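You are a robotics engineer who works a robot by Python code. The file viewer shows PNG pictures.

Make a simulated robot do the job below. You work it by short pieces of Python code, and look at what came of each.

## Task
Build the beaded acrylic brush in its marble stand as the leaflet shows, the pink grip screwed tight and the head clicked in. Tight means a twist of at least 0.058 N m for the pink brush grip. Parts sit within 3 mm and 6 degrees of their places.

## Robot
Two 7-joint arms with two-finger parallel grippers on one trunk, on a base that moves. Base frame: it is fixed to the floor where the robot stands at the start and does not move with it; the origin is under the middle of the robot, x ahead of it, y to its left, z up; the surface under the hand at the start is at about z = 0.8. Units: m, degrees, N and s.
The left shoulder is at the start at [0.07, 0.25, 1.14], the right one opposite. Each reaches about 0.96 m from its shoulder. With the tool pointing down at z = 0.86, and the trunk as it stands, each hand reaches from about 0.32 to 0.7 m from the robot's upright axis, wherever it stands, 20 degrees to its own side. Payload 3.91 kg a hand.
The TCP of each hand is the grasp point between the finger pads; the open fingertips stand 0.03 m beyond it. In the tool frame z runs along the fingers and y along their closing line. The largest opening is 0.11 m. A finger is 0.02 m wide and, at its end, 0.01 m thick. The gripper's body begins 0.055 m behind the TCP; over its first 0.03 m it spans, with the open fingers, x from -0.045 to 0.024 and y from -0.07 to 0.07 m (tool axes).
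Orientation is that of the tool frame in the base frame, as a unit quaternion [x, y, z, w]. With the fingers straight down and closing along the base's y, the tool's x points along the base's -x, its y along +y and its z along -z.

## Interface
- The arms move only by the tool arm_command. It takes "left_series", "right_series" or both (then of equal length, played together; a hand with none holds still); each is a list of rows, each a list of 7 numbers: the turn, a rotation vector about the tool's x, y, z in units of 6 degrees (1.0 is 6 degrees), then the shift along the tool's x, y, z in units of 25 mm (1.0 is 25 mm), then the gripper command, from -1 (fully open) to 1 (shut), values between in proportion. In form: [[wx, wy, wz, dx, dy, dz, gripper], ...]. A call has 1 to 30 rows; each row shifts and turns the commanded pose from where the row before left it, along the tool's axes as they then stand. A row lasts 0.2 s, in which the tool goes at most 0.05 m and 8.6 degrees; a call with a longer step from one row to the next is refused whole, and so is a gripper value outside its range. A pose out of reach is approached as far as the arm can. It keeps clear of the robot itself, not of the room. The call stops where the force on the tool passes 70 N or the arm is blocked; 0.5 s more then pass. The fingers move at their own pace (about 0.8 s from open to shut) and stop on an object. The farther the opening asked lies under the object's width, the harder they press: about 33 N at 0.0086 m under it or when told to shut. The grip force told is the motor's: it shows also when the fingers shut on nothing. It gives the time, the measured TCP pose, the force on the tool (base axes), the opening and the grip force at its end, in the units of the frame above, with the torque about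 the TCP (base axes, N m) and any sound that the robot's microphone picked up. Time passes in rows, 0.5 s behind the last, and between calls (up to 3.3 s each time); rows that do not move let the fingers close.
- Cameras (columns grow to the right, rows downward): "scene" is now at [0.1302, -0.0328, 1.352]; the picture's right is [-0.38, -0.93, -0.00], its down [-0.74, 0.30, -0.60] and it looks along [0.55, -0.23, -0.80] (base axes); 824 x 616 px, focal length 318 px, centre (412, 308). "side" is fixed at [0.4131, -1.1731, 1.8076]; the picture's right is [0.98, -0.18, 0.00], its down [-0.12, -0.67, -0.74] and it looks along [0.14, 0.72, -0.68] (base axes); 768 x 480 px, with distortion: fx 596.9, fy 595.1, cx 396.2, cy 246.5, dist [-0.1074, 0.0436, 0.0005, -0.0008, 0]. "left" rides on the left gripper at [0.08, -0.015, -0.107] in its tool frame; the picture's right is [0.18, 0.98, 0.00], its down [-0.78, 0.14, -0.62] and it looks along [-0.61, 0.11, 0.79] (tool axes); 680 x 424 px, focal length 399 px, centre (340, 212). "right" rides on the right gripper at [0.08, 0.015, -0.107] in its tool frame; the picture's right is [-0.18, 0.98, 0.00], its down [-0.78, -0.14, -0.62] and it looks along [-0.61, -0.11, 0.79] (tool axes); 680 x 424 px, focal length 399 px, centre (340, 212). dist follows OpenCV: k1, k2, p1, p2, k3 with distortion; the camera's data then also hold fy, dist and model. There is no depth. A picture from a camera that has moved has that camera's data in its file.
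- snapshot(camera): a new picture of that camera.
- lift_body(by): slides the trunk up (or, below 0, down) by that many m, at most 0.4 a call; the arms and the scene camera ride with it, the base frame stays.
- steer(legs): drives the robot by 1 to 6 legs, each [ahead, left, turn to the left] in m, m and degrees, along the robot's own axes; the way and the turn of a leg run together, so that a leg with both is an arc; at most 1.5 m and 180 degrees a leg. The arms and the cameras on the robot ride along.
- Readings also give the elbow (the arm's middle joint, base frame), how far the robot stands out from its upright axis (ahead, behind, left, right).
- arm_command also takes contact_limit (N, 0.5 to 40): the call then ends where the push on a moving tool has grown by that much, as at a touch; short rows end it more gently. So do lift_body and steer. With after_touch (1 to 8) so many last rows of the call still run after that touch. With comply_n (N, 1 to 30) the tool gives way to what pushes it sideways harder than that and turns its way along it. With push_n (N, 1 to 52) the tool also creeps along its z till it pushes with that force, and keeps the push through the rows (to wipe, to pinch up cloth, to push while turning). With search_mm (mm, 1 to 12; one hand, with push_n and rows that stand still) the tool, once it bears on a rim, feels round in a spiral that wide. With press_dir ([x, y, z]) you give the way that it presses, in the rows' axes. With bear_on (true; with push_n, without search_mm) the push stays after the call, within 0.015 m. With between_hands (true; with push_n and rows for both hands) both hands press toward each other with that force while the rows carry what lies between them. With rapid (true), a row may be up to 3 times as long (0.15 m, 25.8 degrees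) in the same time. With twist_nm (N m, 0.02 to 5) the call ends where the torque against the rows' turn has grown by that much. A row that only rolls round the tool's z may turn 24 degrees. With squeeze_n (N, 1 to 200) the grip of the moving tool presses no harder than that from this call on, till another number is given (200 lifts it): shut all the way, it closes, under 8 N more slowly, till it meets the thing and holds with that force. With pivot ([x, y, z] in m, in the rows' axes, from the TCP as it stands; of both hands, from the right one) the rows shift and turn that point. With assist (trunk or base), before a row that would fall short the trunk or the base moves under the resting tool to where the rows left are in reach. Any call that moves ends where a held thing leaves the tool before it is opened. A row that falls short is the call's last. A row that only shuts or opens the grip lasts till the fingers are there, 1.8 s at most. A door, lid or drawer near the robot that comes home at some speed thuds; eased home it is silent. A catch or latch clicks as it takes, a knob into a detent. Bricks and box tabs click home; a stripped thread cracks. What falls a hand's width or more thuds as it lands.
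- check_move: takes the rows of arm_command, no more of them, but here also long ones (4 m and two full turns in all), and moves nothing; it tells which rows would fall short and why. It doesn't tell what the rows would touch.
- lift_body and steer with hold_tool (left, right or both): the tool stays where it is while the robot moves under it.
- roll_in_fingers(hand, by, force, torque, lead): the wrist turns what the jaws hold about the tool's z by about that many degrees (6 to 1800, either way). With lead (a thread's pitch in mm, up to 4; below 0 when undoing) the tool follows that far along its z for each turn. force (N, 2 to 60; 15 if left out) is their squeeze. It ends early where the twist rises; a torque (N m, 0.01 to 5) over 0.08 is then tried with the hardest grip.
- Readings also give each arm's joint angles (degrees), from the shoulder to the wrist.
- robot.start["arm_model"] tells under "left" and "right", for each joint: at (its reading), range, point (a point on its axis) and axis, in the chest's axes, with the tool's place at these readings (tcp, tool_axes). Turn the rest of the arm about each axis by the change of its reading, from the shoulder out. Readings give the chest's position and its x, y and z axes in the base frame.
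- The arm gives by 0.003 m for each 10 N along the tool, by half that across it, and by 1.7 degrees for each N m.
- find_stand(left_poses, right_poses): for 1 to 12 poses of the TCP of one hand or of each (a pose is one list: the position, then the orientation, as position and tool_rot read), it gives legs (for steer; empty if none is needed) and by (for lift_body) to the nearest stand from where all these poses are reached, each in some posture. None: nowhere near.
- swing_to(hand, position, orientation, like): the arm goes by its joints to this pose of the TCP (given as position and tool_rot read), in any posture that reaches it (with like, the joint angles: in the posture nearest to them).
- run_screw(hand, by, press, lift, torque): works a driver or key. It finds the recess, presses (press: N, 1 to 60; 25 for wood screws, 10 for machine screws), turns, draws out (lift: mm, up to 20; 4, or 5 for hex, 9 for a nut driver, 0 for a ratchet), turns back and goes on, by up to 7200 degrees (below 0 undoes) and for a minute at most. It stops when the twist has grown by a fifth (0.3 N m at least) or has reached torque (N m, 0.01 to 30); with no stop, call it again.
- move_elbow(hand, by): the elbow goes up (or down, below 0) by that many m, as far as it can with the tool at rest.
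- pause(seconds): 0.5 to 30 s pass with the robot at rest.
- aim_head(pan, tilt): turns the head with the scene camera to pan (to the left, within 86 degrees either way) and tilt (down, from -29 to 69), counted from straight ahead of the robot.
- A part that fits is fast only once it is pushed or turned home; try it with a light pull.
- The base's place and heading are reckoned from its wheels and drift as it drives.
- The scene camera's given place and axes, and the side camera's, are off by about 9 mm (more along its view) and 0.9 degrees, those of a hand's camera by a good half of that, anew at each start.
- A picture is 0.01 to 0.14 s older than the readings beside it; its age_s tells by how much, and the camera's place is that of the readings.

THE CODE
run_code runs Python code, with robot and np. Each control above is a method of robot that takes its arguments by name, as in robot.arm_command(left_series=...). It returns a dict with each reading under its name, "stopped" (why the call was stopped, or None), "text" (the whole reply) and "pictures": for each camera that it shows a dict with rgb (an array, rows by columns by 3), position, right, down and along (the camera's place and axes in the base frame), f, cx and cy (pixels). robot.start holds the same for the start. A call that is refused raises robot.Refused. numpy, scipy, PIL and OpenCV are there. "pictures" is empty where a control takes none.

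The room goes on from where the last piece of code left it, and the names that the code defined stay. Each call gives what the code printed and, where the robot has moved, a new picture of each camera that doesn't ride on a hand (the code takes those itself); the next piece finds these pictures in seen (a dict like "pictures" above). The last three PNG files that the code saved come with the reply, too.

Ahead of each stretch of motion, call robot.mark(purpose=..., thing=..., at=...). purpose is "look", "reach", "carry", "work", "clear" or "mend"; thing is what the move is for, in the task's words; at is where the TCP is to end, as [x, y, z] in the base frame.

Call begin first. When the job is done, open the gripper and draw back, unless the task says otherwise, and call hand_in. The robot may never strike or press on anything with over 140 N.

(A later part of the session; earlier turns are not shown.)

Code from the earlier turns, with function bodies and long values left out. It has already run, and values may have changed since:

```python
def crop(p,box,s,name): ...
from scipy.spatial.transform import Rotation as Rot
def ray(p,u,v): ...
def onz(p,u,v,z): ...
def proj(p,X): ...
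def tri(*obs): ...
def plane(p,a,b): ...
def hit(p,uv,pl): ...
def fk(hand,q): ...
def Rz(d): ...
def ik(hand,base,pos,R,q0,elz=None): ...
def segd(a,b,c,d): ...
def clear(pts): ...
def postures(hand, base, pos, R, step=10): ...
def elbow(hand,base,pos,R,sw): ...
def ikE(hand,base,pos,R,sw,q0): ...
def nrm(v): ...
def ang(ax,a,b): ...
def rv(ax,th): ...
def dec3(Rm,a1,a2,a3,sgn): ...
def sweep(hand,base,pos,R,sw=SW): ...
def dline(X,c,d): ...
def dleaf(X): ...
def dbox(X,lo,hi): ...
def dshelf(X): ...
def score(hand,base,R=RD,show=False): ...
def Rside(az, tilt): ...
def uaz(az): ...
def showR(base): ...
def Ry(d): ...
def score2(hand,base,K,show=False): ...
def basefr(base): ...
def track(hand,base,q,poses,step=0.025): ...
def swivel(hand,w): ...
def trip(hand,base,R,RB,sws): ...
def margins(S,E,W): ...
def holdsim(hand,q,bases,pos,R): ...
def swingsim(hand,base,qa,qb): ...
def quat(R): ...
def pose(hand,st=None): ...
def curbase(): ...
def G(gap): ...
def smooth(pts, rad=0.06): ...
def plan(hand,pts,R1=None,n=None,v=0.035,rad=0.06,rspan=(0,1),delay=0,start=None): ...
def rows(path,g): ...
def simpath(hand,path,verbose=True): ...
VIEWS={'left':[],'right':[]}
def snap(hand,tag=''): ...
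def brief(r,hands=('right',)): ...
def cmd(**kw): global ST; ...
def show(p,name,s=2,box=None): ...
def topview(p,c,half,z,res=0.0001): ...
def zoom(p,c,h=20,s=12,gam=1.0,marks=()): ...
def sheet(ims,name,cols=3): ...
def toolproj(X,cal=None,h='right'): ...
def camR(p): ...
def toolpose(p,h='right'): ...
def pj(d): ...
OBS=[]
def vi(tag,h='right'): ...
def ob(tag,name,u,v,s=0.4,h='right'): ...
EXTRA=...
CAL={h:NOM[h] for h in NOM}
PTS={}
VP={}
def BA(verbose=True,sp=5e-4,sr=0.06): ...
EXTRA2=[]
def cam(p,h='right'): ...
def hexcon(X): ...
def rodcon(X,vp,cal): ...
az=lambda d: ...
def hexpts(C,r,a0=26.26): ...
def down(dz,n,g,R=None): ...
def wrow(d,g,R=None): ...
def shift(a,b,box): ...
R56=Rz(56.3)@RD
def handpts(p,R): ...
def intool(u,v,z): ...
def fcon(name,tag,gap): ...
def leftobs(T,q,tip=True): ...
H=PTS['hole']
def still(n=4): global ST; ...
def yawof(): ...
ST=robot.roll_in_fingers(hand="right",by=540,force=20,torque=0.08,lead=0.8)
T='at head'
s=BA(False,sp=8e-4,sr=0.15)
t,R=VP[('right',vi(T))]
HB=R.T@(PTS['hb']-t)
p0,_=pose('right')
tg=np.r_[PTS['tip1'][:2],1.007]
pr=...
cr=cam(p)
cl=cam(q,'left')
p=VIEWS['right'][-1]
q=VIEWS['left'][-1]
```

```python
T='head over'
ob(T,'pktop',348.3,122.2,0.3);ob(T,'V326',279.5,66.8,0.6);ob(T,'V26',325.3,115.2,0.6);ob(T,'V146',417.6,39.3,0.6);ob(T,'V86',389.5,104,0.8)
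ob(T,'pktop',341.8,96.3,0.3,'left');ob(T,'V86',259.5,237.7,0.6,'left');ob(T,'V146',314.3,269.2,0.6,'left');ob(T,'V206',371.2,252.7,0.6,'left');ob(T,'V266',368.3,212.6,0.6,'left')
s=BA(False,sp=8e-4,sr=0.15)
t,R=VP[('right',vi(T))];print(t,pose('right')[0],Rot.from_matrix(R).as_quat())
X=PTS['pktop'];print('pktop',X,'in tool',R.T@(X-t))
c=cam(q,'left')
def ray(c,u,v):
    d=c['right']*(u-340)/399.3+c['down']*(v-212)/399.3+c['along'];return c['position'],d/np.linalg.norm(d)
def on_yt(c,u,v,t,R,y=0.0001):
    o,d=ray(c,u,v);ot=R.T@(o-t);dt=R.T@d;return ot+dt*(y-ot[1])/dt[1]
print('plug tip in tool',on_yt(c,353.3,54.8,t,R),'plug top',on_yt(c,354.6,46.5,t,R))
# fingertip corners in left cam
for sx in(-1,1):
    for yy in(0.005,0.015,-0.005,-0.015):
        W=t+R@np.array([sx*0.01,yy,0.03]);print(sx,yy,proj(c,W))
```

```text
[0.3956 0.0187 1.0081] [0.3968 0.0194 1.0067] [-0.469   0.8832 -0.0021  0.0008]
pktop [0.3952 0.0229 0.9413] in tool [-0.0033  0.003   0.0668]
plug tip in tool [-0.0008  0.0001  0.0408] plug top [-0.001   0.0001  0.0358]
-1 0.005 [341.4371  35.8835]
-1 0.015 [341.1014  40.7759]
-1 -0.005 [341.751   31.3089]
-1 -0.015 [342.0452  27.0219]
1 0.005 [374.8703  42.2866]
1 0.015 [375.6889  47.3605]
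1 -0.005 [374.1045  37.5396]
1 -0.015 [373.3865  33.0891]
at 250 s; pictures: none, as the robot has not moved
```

```python
t0,R0=pose('right');d=R@np.array([-0.0025,0.0029,0.023]);print(d)
robot.mark(purpose='carry',thing='brush head',at=(t0+d).round(4).tolist())
w=np.array([.35,.35,.2,.1])
cmd(right_series=[wrow(d*k,1) for k in w]+[[0,0,0,0,0,0,1]])
p=snap('right','head near');q=snap('left','head near')
sheet([zoom(p,(344,145),30,10),zoom(q,(345,90),25,12)],'c.png',2)
print(shift(VIEWS['left'][-2],q,(250,180,380,300)))
```

```text
[-0.0009  0.0036 -0.023 ]
stopped: None | clock 251.5
right pos [0.3948, 0.0246, 0.9836] rot [-0.47, 0.883, -0.002, 0.002] F [0.5, 0.2, -0.5] M [0.01, -0.03, -0.02] gap 0.01 grip 32.8 q [52.0, -8.4, -82.3, 64.1, 50.3, -84.8, 38.2] elbow [0.4002, -0.3423, 1.2215]
>> right joints allow a turn about the tool's z of: [140.0, -210.0]
[-0.0023  0.1168]
at 252 s; pictures: scene, side, c.png
```

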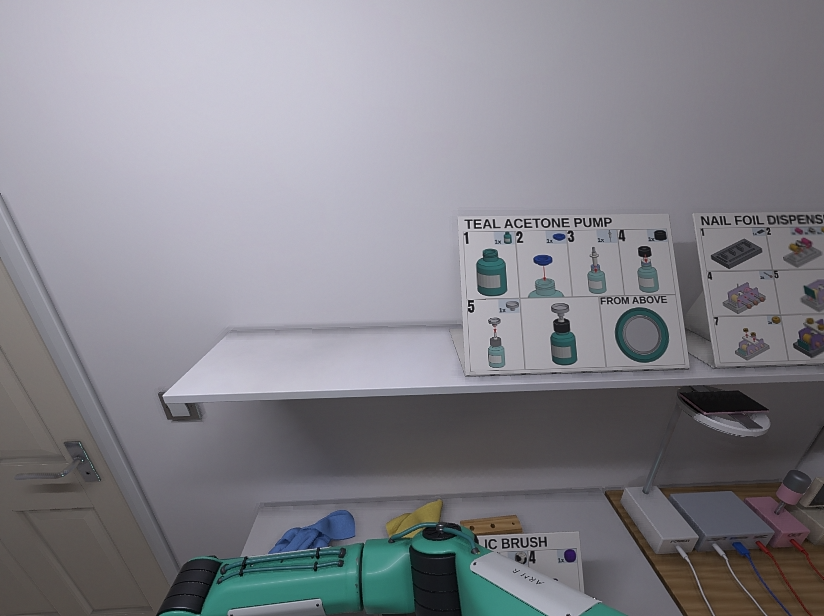

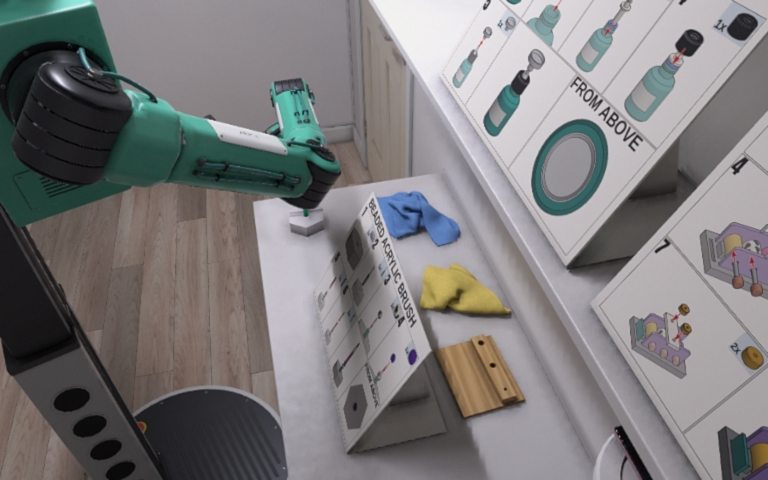

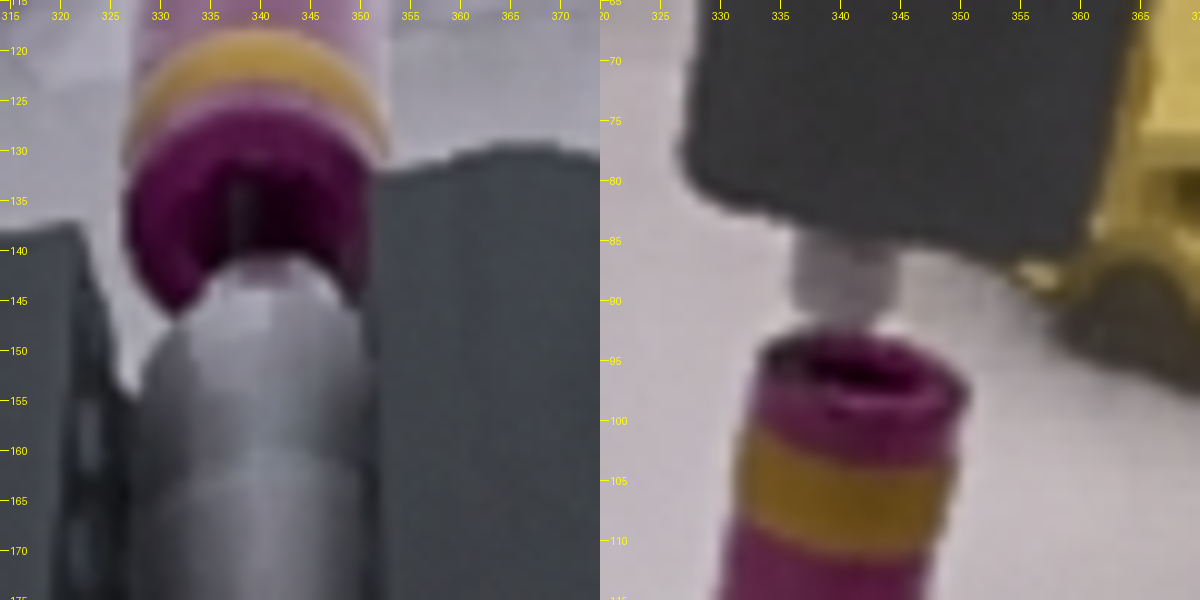

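```python
t,R=toolpose(p,'right');c=cam(VIEWS['left'][-2],'left');X=PTS['pktop']
# plug tip from left cam, plane through pink top
def rel(c,u,v,X,R,y=0):
    o,d=ray(c,u,v);ot=R.T@(o-X);dt=R.T@d;return ot+dt*(y-ot[1])/dt[1]
print('plug tip rel. pink top (tool axes)',rel(c,339.9,91.0,X,R,0.0006),rel(c,341.8,96.4,X,R,0))
print('pink top in tool from right cam',[intool(339.6,137.2,z) for z in(0.043,0.044,0.045)])
print('plug',intool(341,146.5,0.0408),toolproj([-0.0008,0.0001,0.0408],CAL['right']))
sheet([zoom(p,(341,140),18,16,0.6),zoom(q,(341,92),18,16,0.7)],'c.png',2)
```

```text
plug tip rel. pink top (tool axes) [-0.0018  0.0006 -0.0035] [0.     0.     0.0001]
pink top in tool from right cam [array([ 0.0017, -0.0003,  0.043 ]), array([ 0.0012, -0.0004,  0.044 ]), array([ 0.0007, -0.0005,  0.045 ])]
plug [-0.0017 -0.0003  0.0408] [341.442  144.5691]
at 252 s; pictures: c.png
```

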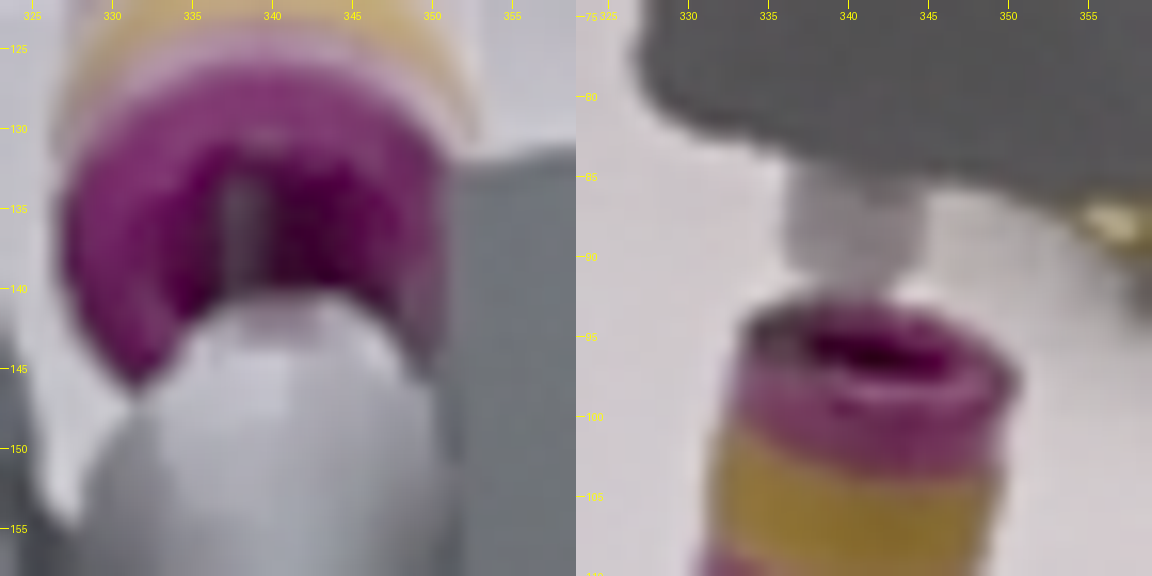

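```python
t0,R0=pose('right');d=R0@np.array([0.0017,-0.0005,0.0018])
robot.mark(purpose='carry',thing='brush head',at=(t0+d).round(4).tolist())
cmd(right_series=[wrow(d/2,1)]*2)
p=snap('right','head near2');q=snap('left','head near2')
sheet([zoom(p,(341,140),18,16,0.6),zoom(q,(341,92),18,16,0.7)],'c.png',2)
print(shift(VIEWS['left'][-2],q,(250,180,380,300)))
```

```text
stopped: None | clock 252.2
right pos [0.3944, 0.0245, 0.9803] rot [-0.47, 0.883, -0.002, 0.002] F [-0.1, -1.0, 0.7] M [-0.03, -0.04, 0.02] gap 0.01 grip 32.7 q [51.9, -8.3, -82.4, 64.1, 50.2, -84.6, 38.1] elbow [0.4021, -0.3445, 1.2203]
>> right joints allow a turn about the tool's z of: [140.0, -210.0]
[0.0362 0.0837]
at 252 s; pictures: scene, side, c.png
```

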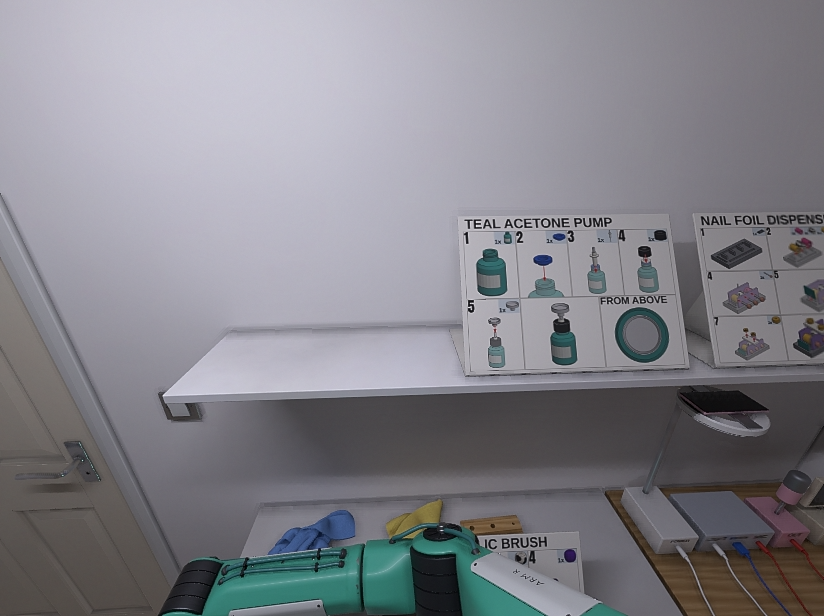

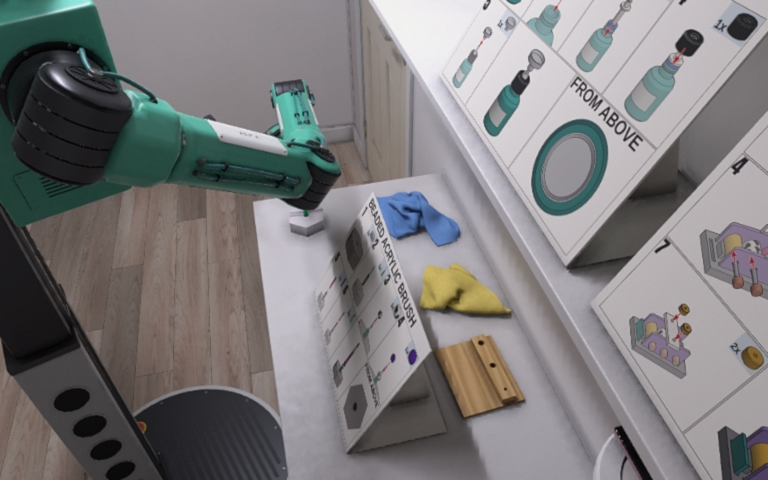

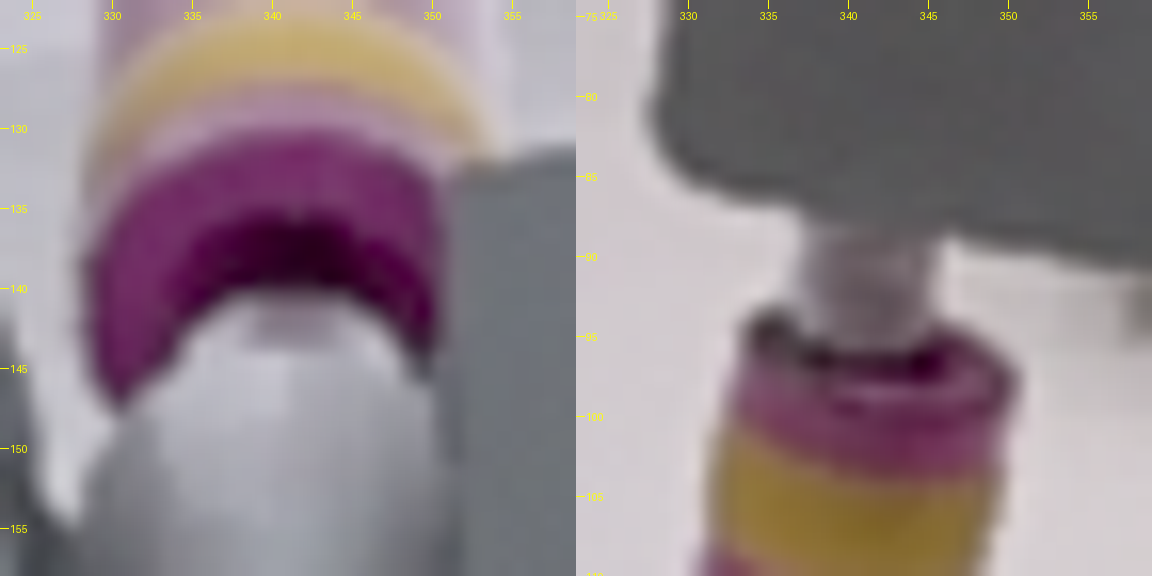

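```python
t0,R0=pose('right')
robot.mark(purpose='work',thing='brush head',at=[0.3950,0.0238,0.971])
r=[wrow(R0@np.array([0.0006,0,0])+np.array([0,0,-0.001]),1)]+down(0.012,8,1)
cmd(right_series=r,contact_limit=7)
print(ST['text'][-600:])
p=snap('right','head in');q=snap('left','head in')
sheet([zoom(p,(341,140),24,12,0.6),zoom(q,(341,98),24,12,0.7)],'c.png',2)
```

```text
stopped: stopped in row 7 (right hand): the force on the tool changed by as much as was asked; the commanded pose now lies on the row's line, as far along as the tool got | clock 254.2
right pos [0.3954, 0.0232, 0.9764] rot [-0.47, 0.883, -0.002, 0.002] F [0.4, 0.1, 0.0] M [0.07, -0.04, 0.01] gap 0.01 grip 32.8 q [51.5, -8.4, -82.4, 63.5, 49.9, -84.1, 37.8] elbow [0.4001, -0.3461, 1.2234]
>> right joints allow a turn about the tool's z of: [130.0, -210.0]
>> stopped in row 7 (right hand): the force on the tool changed by as much as was asked; the commanded pose now lies on the row's line, as far along as the tool got
5, -8.4, -82.4, 63.5, 49.9, -84.1, 37.8]
right_elbow: [0.4001, -0.3461, 1.2234]
right joints allow a turn about the tool's z of: [130.0, -210.0]
trunk travel left (down, up): [-0.897, 0.043]
robot x, y, heading: [-0.013, -0.3331, 22.5]
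stands out: [0.565, 0.29, 0.646, 0.314]
chest position: [-0.0122, -0.3272, 1.4619]
chest axes: [[0.9244, 0.3814, -0.0029], [-0.3814, 0.9244, -0.0021], [0.0019, 0.003, 1.0]]
head pan, tilt: [-22.1, 22.0]
stopped in row 7 (right hand): the force on the tool changed by as much as was asked; the commanded pose now lies on the row's line, as far along as the tool got
at 254 s; pictures: scene, side, c.png
```

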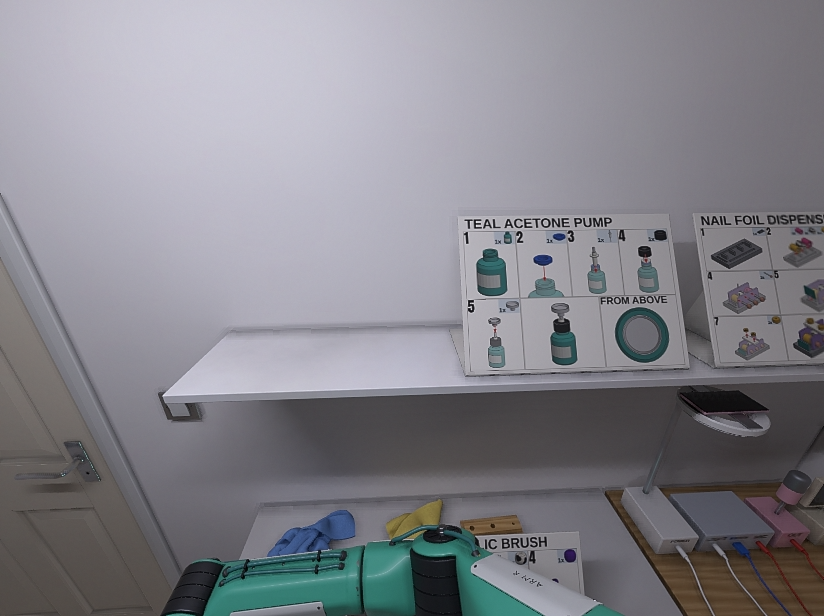

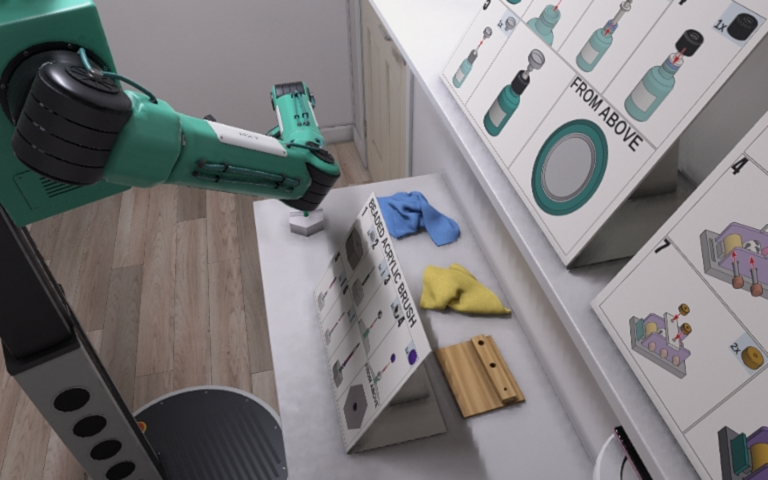

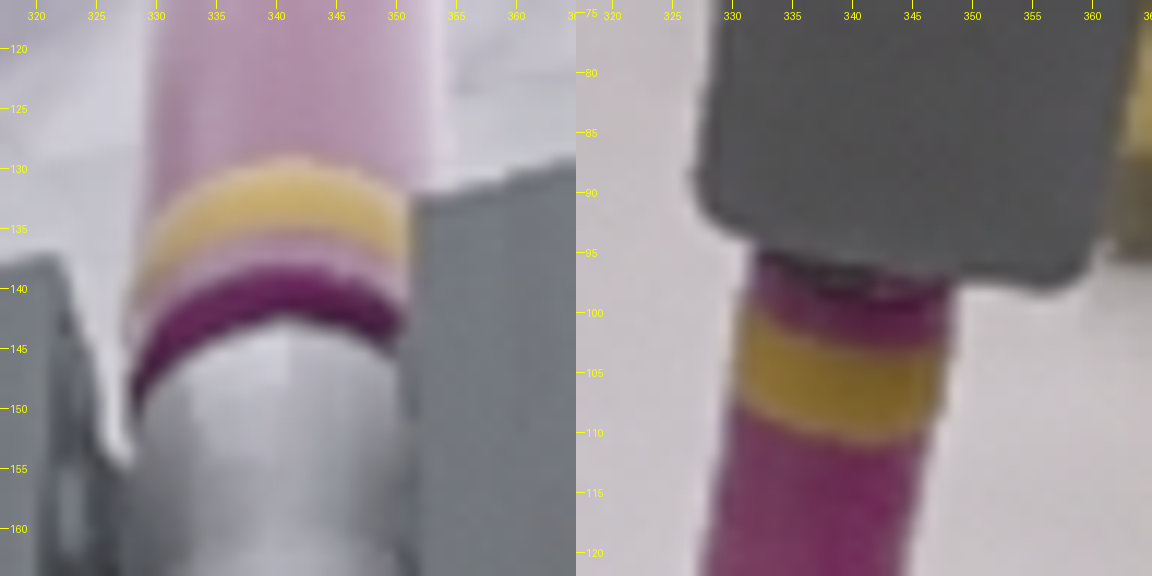

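```python
robot.mark(purpose='work',thing='brush head',at=[0.3952,0.0232,0.9725])
cmd(right_series=down(0.012,8,1),contact_limit=24)
print(ST['text'])
p=snap('right','head pressed');q=snap('left','head pressed')
sheet([zoom(p,(341,140),24,12,0.6),zoom(q,(341,98),24,12,0.7)],'c.png',2)
```

```text
stopped: None | clock 256.0
right pos [0.3947, 0.0229, 0.9722] rot [-0.471, 0.882, 0.0, 0.002] F [-0.6, -0.4, 14.5] M [-0.03, 0.01, -0.02] gap 0.01 grip 32.5 q [51.1, -8.7, -82.5, 62.4, 49.6, -83.4, 37.3] elbow [0.3999, -0.3438, 1.2172]
>> right joints allow a turn about the tool's z of: [130.0, -210.0]
>> heard: snap
clock: 256.0
left_position: [0.277, 0.1004, 0.9572]
left_tool_rot: [0.678, -0.203, 0.677, 0.202]
left_wrist_force: [0.4, -1.0, -0.1]
left_moment: [-0.03, -0.01, 0.01]
left_finger_gap: 0.1098
left_grip_force: 0.1
left_joint angles: [-0.9, 53.1, -47.0, 84.4, 5.9, 47.4, -151.8]
left_elbow: [-0.1553, 0.2147, 1.2082]
right_position: [0.3947, 0.0229, 0.9722]
right_tool_rot: [-0.471, 0.882, 0.0, 0.002]
right_wrist_force: [-0.6, -0.4, 14.5]
right_moment: [-0.03, 0.01, -0.02]
right_finger_gap: 0.01
right_grip_force: 32.5
right_joint angles: [51.1, -8.7, -82.5, 62.4, 49.6, -83.4, 37.3]
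right_elbow: [0.3999, -0.3438, 1.2172]
right joints allow a turn about the tool's z of: [130.0, -210.0]
trunk travel left (down, up): [-0.897, 0.043]
robot x, y, heading: [-0.013, -0.3331, 22.5]
stands out: [0.565, 0.29, 0.645, 0.315]
chest position: [-0.0137, -0.3286, 1.4605]
chest axes: [[0.9244, 0.3814, -0.0016], [-0.3814, 0.9244, -0.0017], [0.0009, 0.0022, 1.0]]
head pan, tilt: [-22.1, 22.0]
heard: snap
at 256 s; pictures: scene, side, c.png
```

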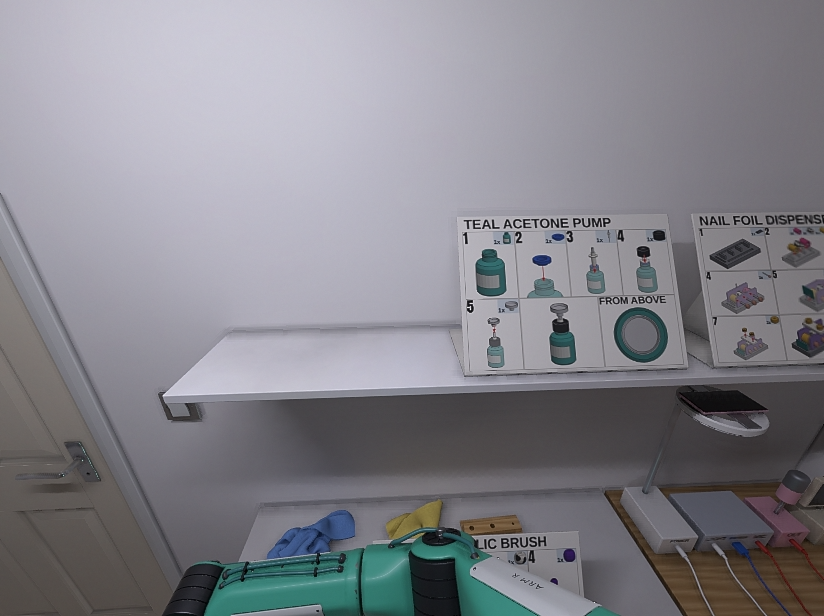

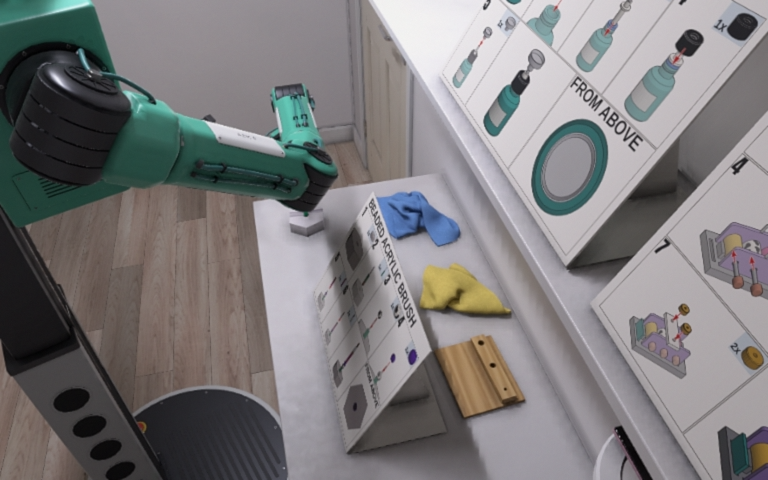

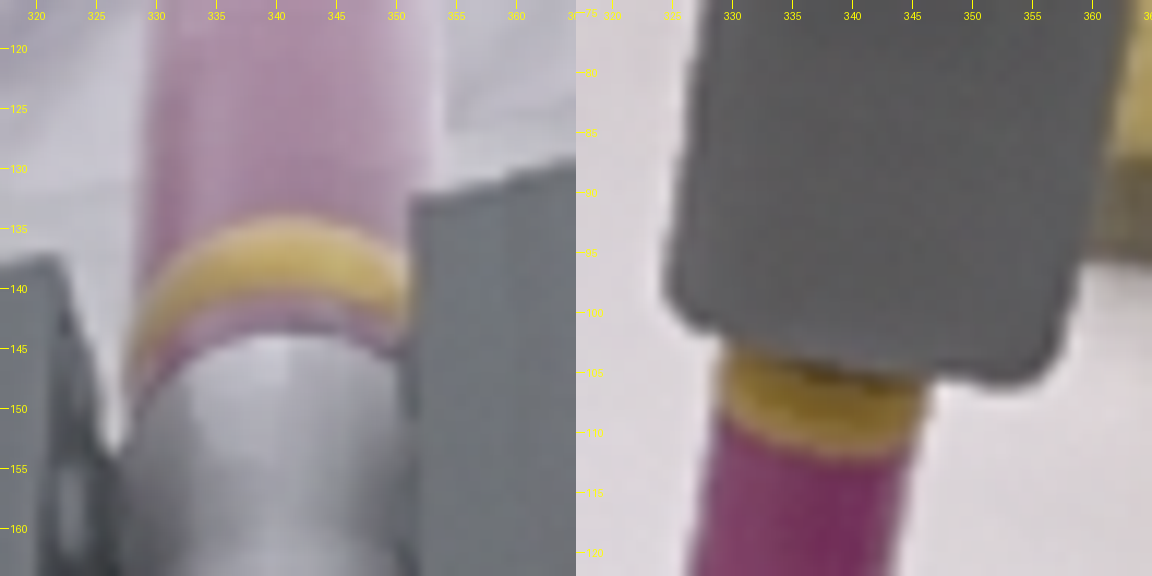

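```python
robot.mark(purpose='work',thing='brush head',at=[0.395,0.023,0.9755])
q0=q;p0=p
cmd(right_series=down(-0.0085,4,1)+[[0,0,0,0,0,0,1]]*2)
print(ST.get('right_mean force'))
p=snap('right','head pull');q=snap('left','head pull')
sheet([zoom(p0,(341,140),24,10,0.6),zoom(q0,(341,98),24,10,0.7),zoom(q0,(324,205),30,8,0.7),zoom(p,(341,140),24,10,0.6),zoom(q,(341,98),24,10,0.7),zoom(q,(324,205),30,8,0.7)],'c.png',3)
print('stand',shift(q0,q,(255,225,380,300)),'beads',shift(q0,q,(312,170,338,210)))
```

```text
stopped: None | clock 257.3
right pos [0.3944, 0.0239, 0.9726] rot [-0.469, 0.883, -0.001, 0.001] F [0.2, 1.2, -0.2] M [0.01, 0.01, 0.01] gap 0.01 grip 32.7 q [51.1, -8.6, -82.4, 63.0, 49.6, -83.8, 37.6] elbow [0.3979, -0.3483, 1.215]
>> right joints allow a turn about the tool's z of: [130.0, -210.0]
[-0.03, -0.09, 0.11]
stand [0.873  0.1769] beads [ 1.4206 -0.7498]
at 257 s; pictures: scene, side, c.png
```

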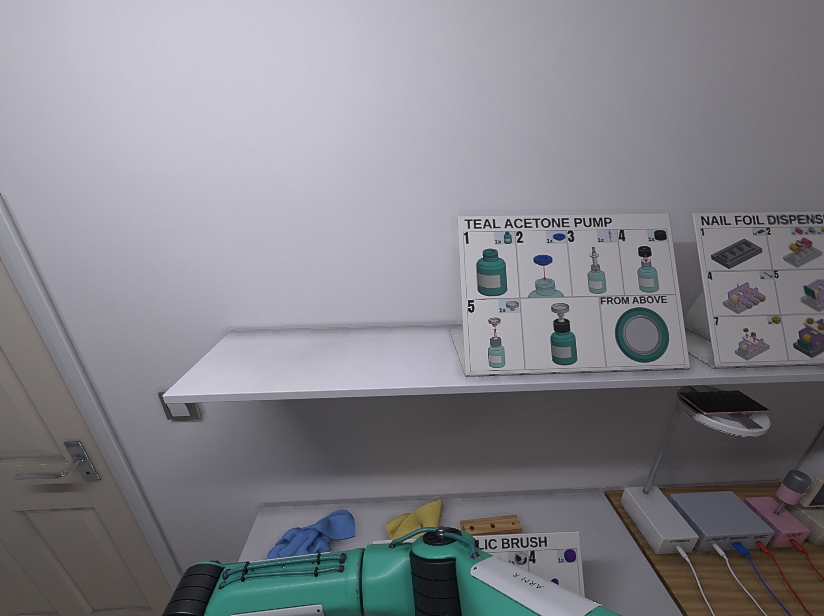

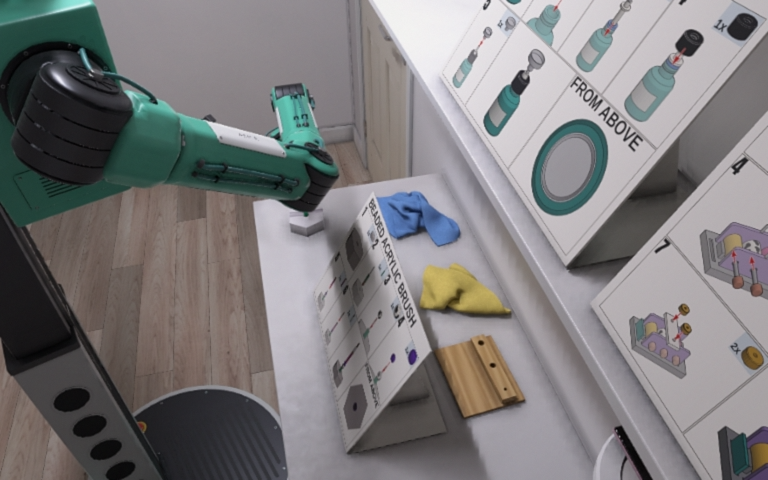

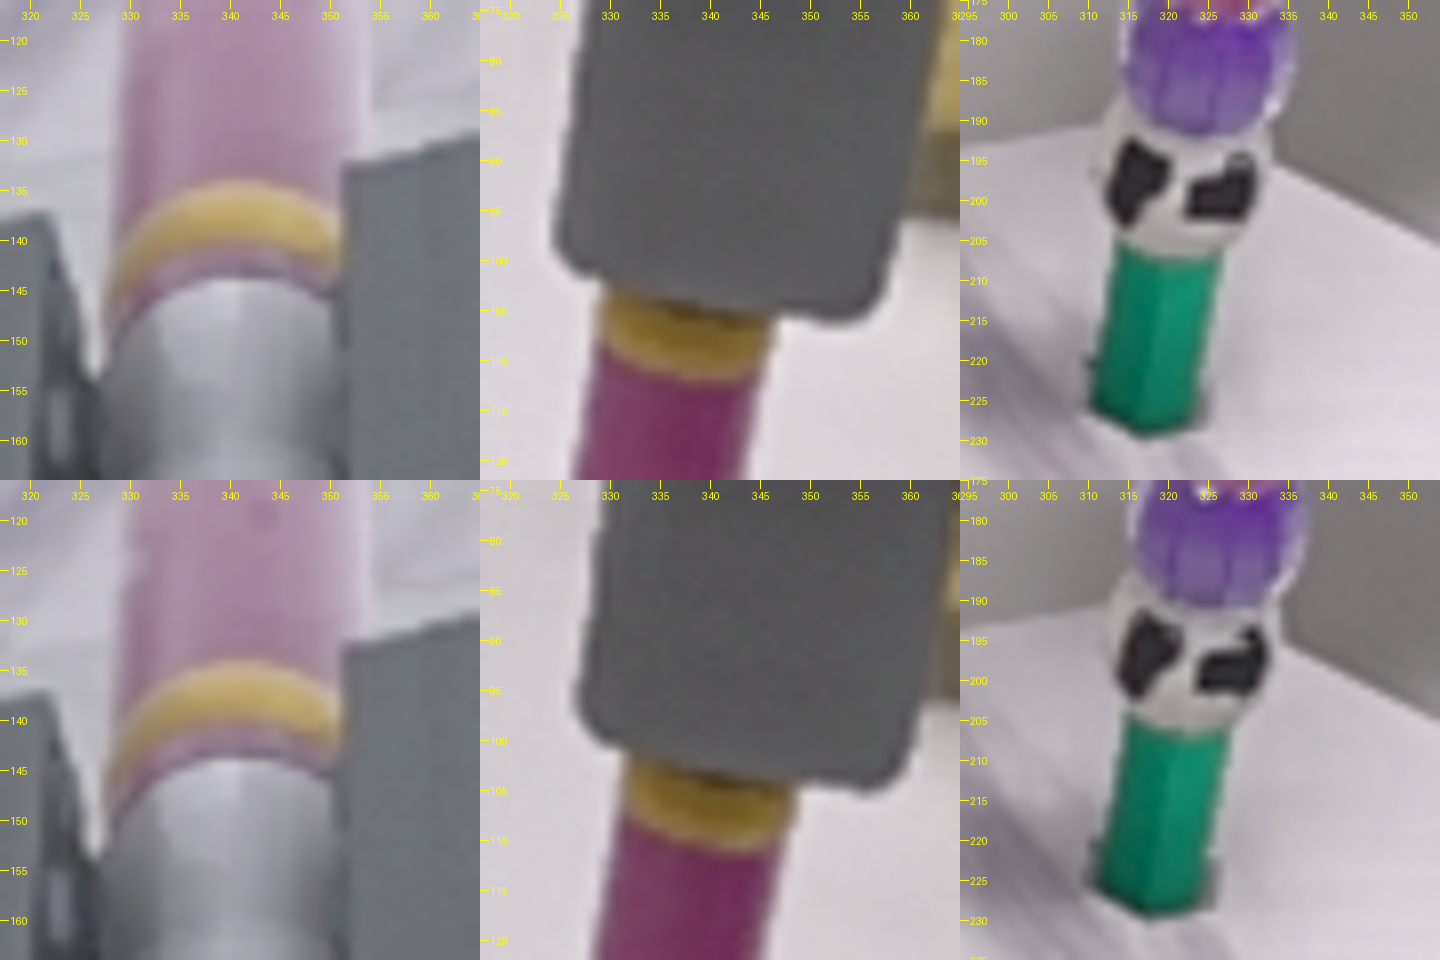

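```python
t0,R0=pose('right');tl,Rl=pose('left');print(t0,R0,tl,Rl)
```

```text
[0.3944 0.0239 0.9726] [[-0.5599 -0.8285  0.0027]
 [-0.8285  0.5599 -0.0008]
 [-0.0008 -0.0027 -1.    ]] [0.2773 0.1006 0.9561] [[ 0.001  -0.5465  0.8375]
 [-0.0018 -0.8375 -0.5465]
 [ 1.     -0.001  -0.0018]]
at 257 s; pictures: none, as the robot has not moved
```

```python
s0=(t0+[0,0,-0.0012],R0)
pr=plan('right',[s0[0]+[0,0,0.10],np.array([0.345,-0.06,1.085])],n=10,rad=0.04,start=s0)
pl=plan('left',[tl-Rl[:,2]*0.06],n=10)
simpath('right',pr);simpath('left',pl)
print(np.array([a[0] for a in pr]).round(3))
gr=np.r_[G(0.06),G(0.08),G(0.10),[-1]*7]
print(robot.check_move(right_series=rows(pr,gr),left_series=rows(pl,-1))['text'])
```

```text
right 10 rows; end q [  53.    3.  -79.   95.   53. -100.   52.] elbow [ 0.443 -0.413  1.223] swivel 123; arm-leaflet 0.129 arm-shelf 0.145 hand-leaflet 0.169 hand-shelf/wall 0.196 err 0.0000
left 10 rows; end q [  -6.   57.  -45.   83.    8.   54. -153.] elbow [-0.177  0.225  1.234] swivel 71; arm-leaflet 0.488 arm-shelf 0.564 hand-leaflet 0.312 hand-shelf/wall 0.455 err 0.0000
[[ 0.394  0.024  0.971]
 [ 0.394  0.024  0.98 ]
 [ 0.394  0.024  0.998]
 [ 0.394  0.024  1.02 ]
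 [ 0.394  0.023  1.042]
 [ 0.39   0.016  1.062]
 [ 0.38   0.     1.074]
 [ 0.369 -0.019  1.078]
 [ 0.358 -0.037  1.081]
 [ 0.349 -0.052  1.084]
 [ 0.345 -0.06   1.085]]
every row is in reach
at 257 s; pictures: scene, side
```

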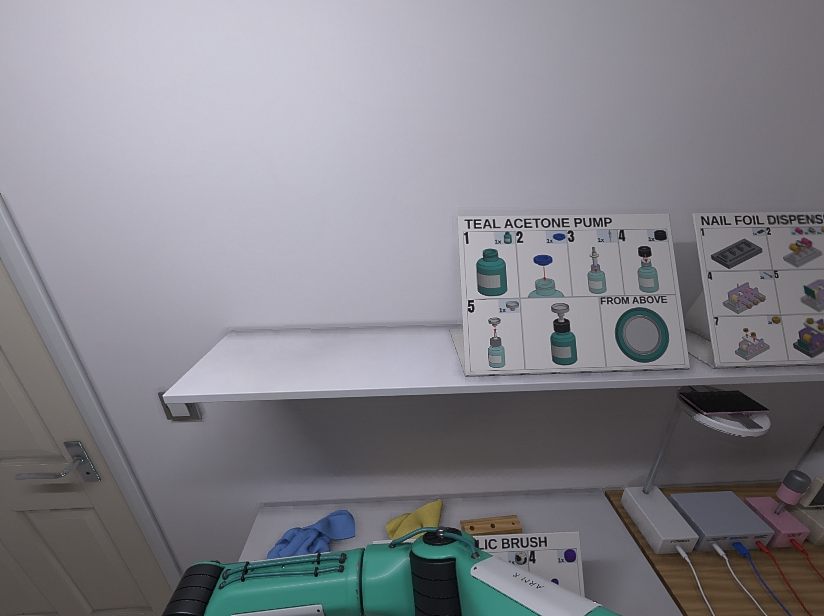

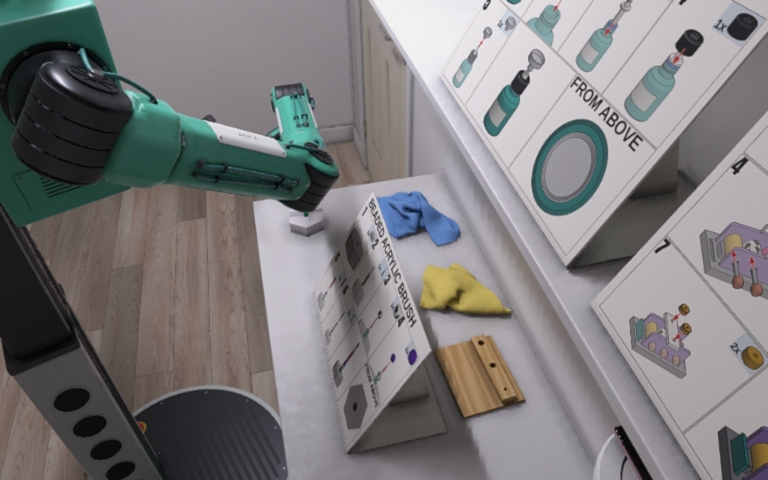

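```python
robot.mark(purpose='clear',thing='brush head',at=[0.345,-0.06,1.085])
cmd(right_series=down(0.0012,1,1)+[[0,0,0,0,0,0,1],[0,0,0,0,0,0,G(0.04)]])
if ST['right_finger_gap']>0.025 and not ST['stopped']:
    cmd(right_series=rows(pr,gr),left_series=rows(pl,-1))
p=snap('right','end');q=snap('left','end')
show(q,'a.png',2);show(p,'b.png',2)
```

```text
stopped: None | clock 258.2
right pos [0.3957, 0.0225, 0.9713] rot [-0.469, 0.883, -0.002, 0.0] F [0.0, -1.1, 0.6] M [0.01, -0.02, 0.02] gap 0.0402 grip 0.0 q [51.1, -8.7, -82.4, 62.7, 49.6, -83.7, 37.5] elbow [0.3994, -0.3462, 1.2125]
>> right joints allow a turn about the tool's z of: [130.0, -210.0]
stopped: None | clock 261.4
left pos [0.2276, 0.1331, 0.9573] rot [0.679, -0.204, 0.676, 0.202] F [0.5, 0.0, 0.5] M [0.02, 0.02, 0.0] gap 0.1098 grip 0.1 q [-6.4, 57.3, -44.2, 83.7, 7.6, 53.5, -153.1] elbow [-0.1794, 0.2268, 1.2357]
right pos [0.3458, -0.0625, 1.0869] rot [-0.47, 0.883, 0.0, 0.001] F [0.5, -0.1, -0.3] M [0.04, -0.02, -0.01] gap 0.1097 grip 0.1 q [52.4, 3.2, -78.8, 96.3, 52.7, -100.6, 52.0] elbow [0.4431, -0.4152, 1.2228]
>> left joints allow a turn about the tool's z of: [60.0, -350.0]
>> right joints allow a turn about the tool's z of: [130.0, -230.0]
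at 261 s; pictures: scene, side, a.png, b.png
```

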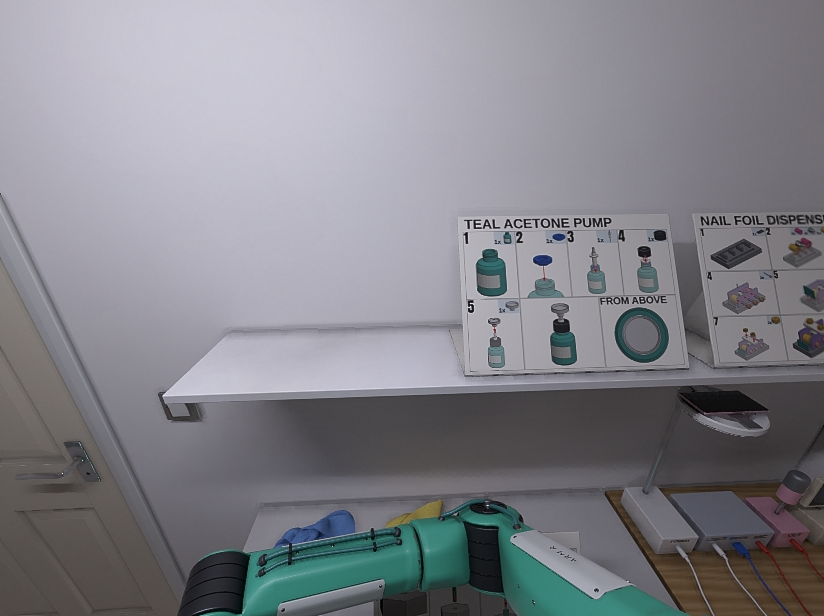

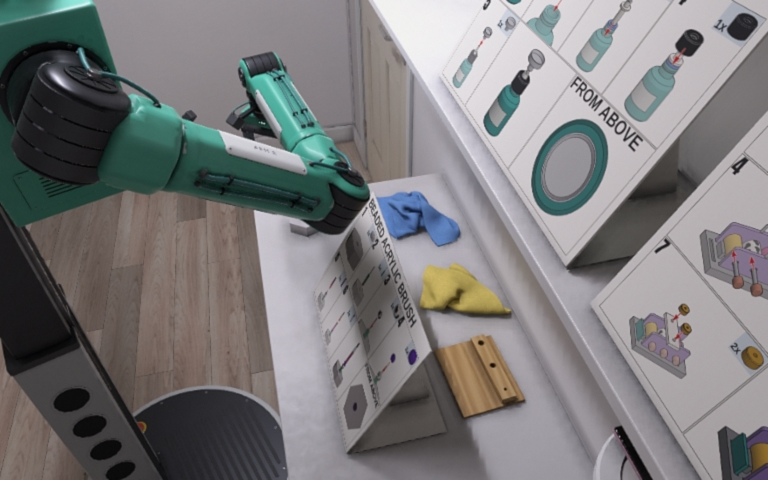

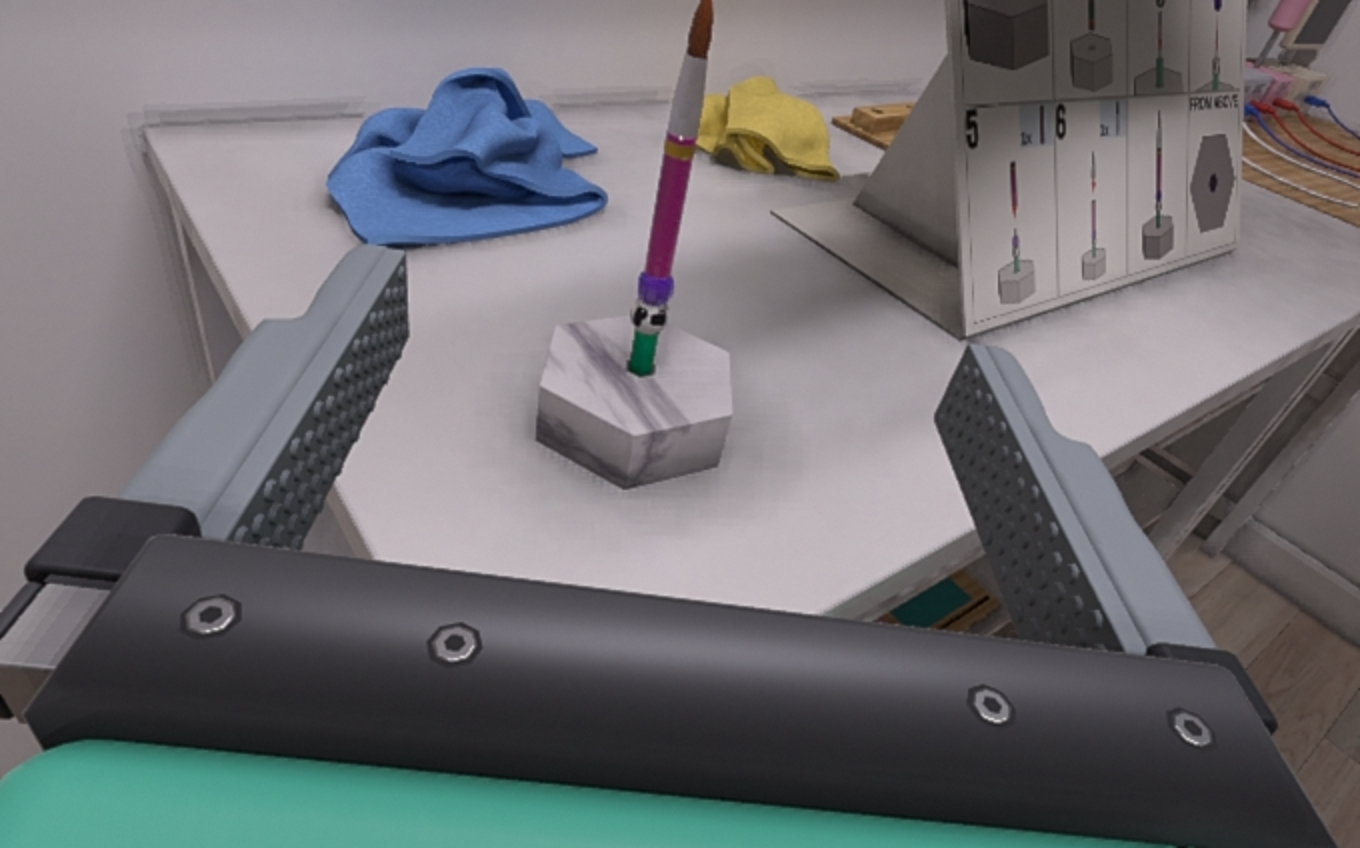

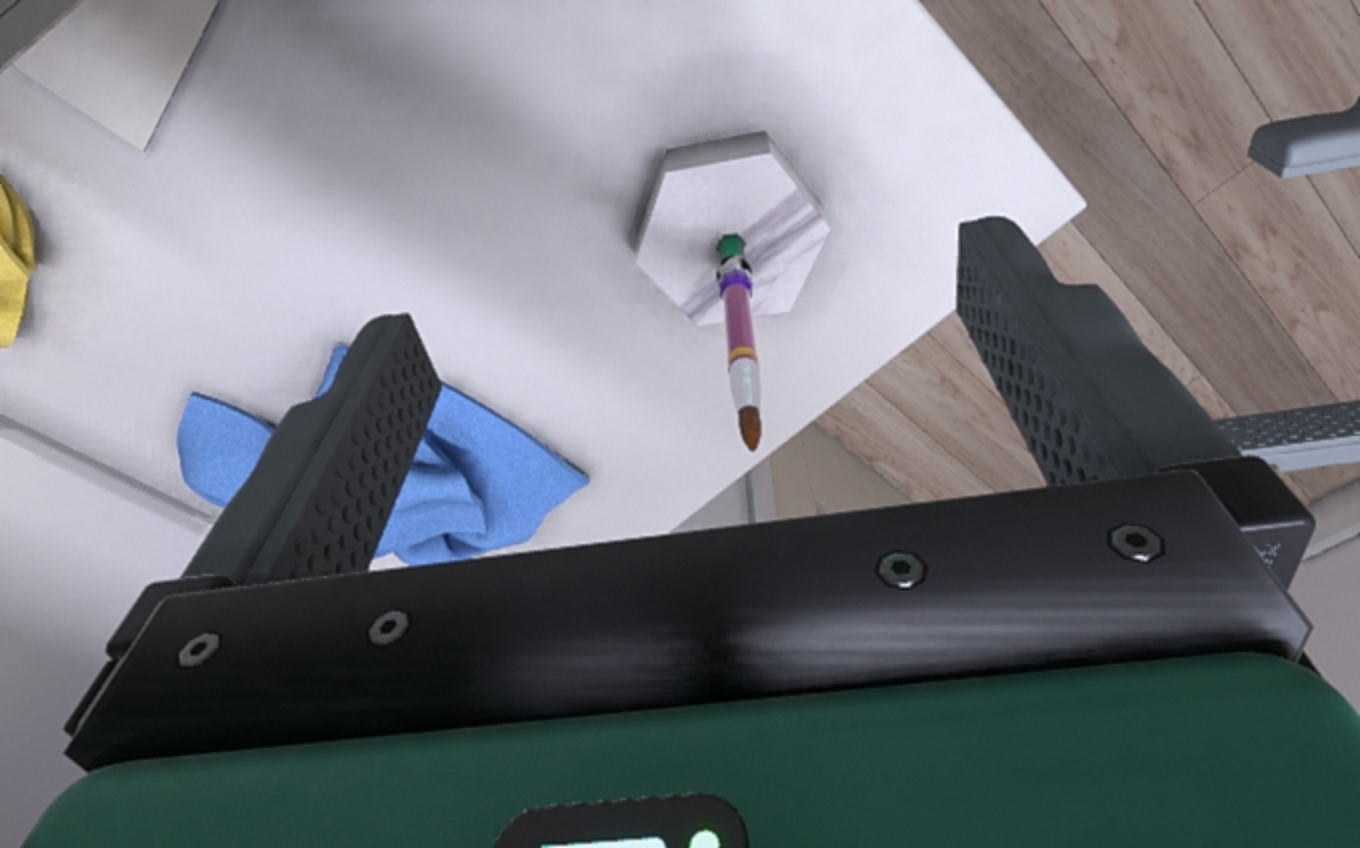

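```python
T='end'
cr=cam(p,'right');cl=cam(q,'left')
A=[H,PTS['f3'],[0.3953,0.0227,0.9413],[0.3953,0.0227,0.9906]]
mk=lambda c:[tuple(proj(c,np.array(x)))+('cyan',) for x in [H,[0.3953,0.0227,0.8535],[0.3953,0.0227,0.9413],[0.3953,0.0227,0.9906]]+[PTS[k] for k in('V26','V86','V146','V206','V266','V326')]]
sheet([zoom(q,(345,40),45,8,0.8,mk(cl)),zoom(q,(320,180),56,6,0.8,mk(cl)).resize((720,720))],'a.png',2)
sheet([zoom(p,(373,195),36,10,0.8,mk(cr)),zoom(p,(366,115),52,7,0.8,mk(cr)).resize((720,720))],'b.png',2)
print(np.round([m[:2] for m in mk(cl)],1));print(np.round([m[:2] for m in mk(cr)],1))
```

```text
[[321.2 182.8]
 [324.8 162.7]
 [342.2  65.4]
 [354.9  -5.9]
 [278.6 161.8]
 [271.1 191.5]
 [318.2 216.4]
 [367.3 205.9]
 [365.2 175.4]
 [323.4 155.8]]
[[364.2 123.6]
 [365.2 133.9]
 [370.3 185.8]
 [374.3 226.4]
 [347.4 163.8]
 [393.5 156.5]
 [414.  115.2]
 [383.9  77.2]
 [331.6  86.8]
 [316.1 131.9]]
at 261 s; pictures: a.png, b.png
```

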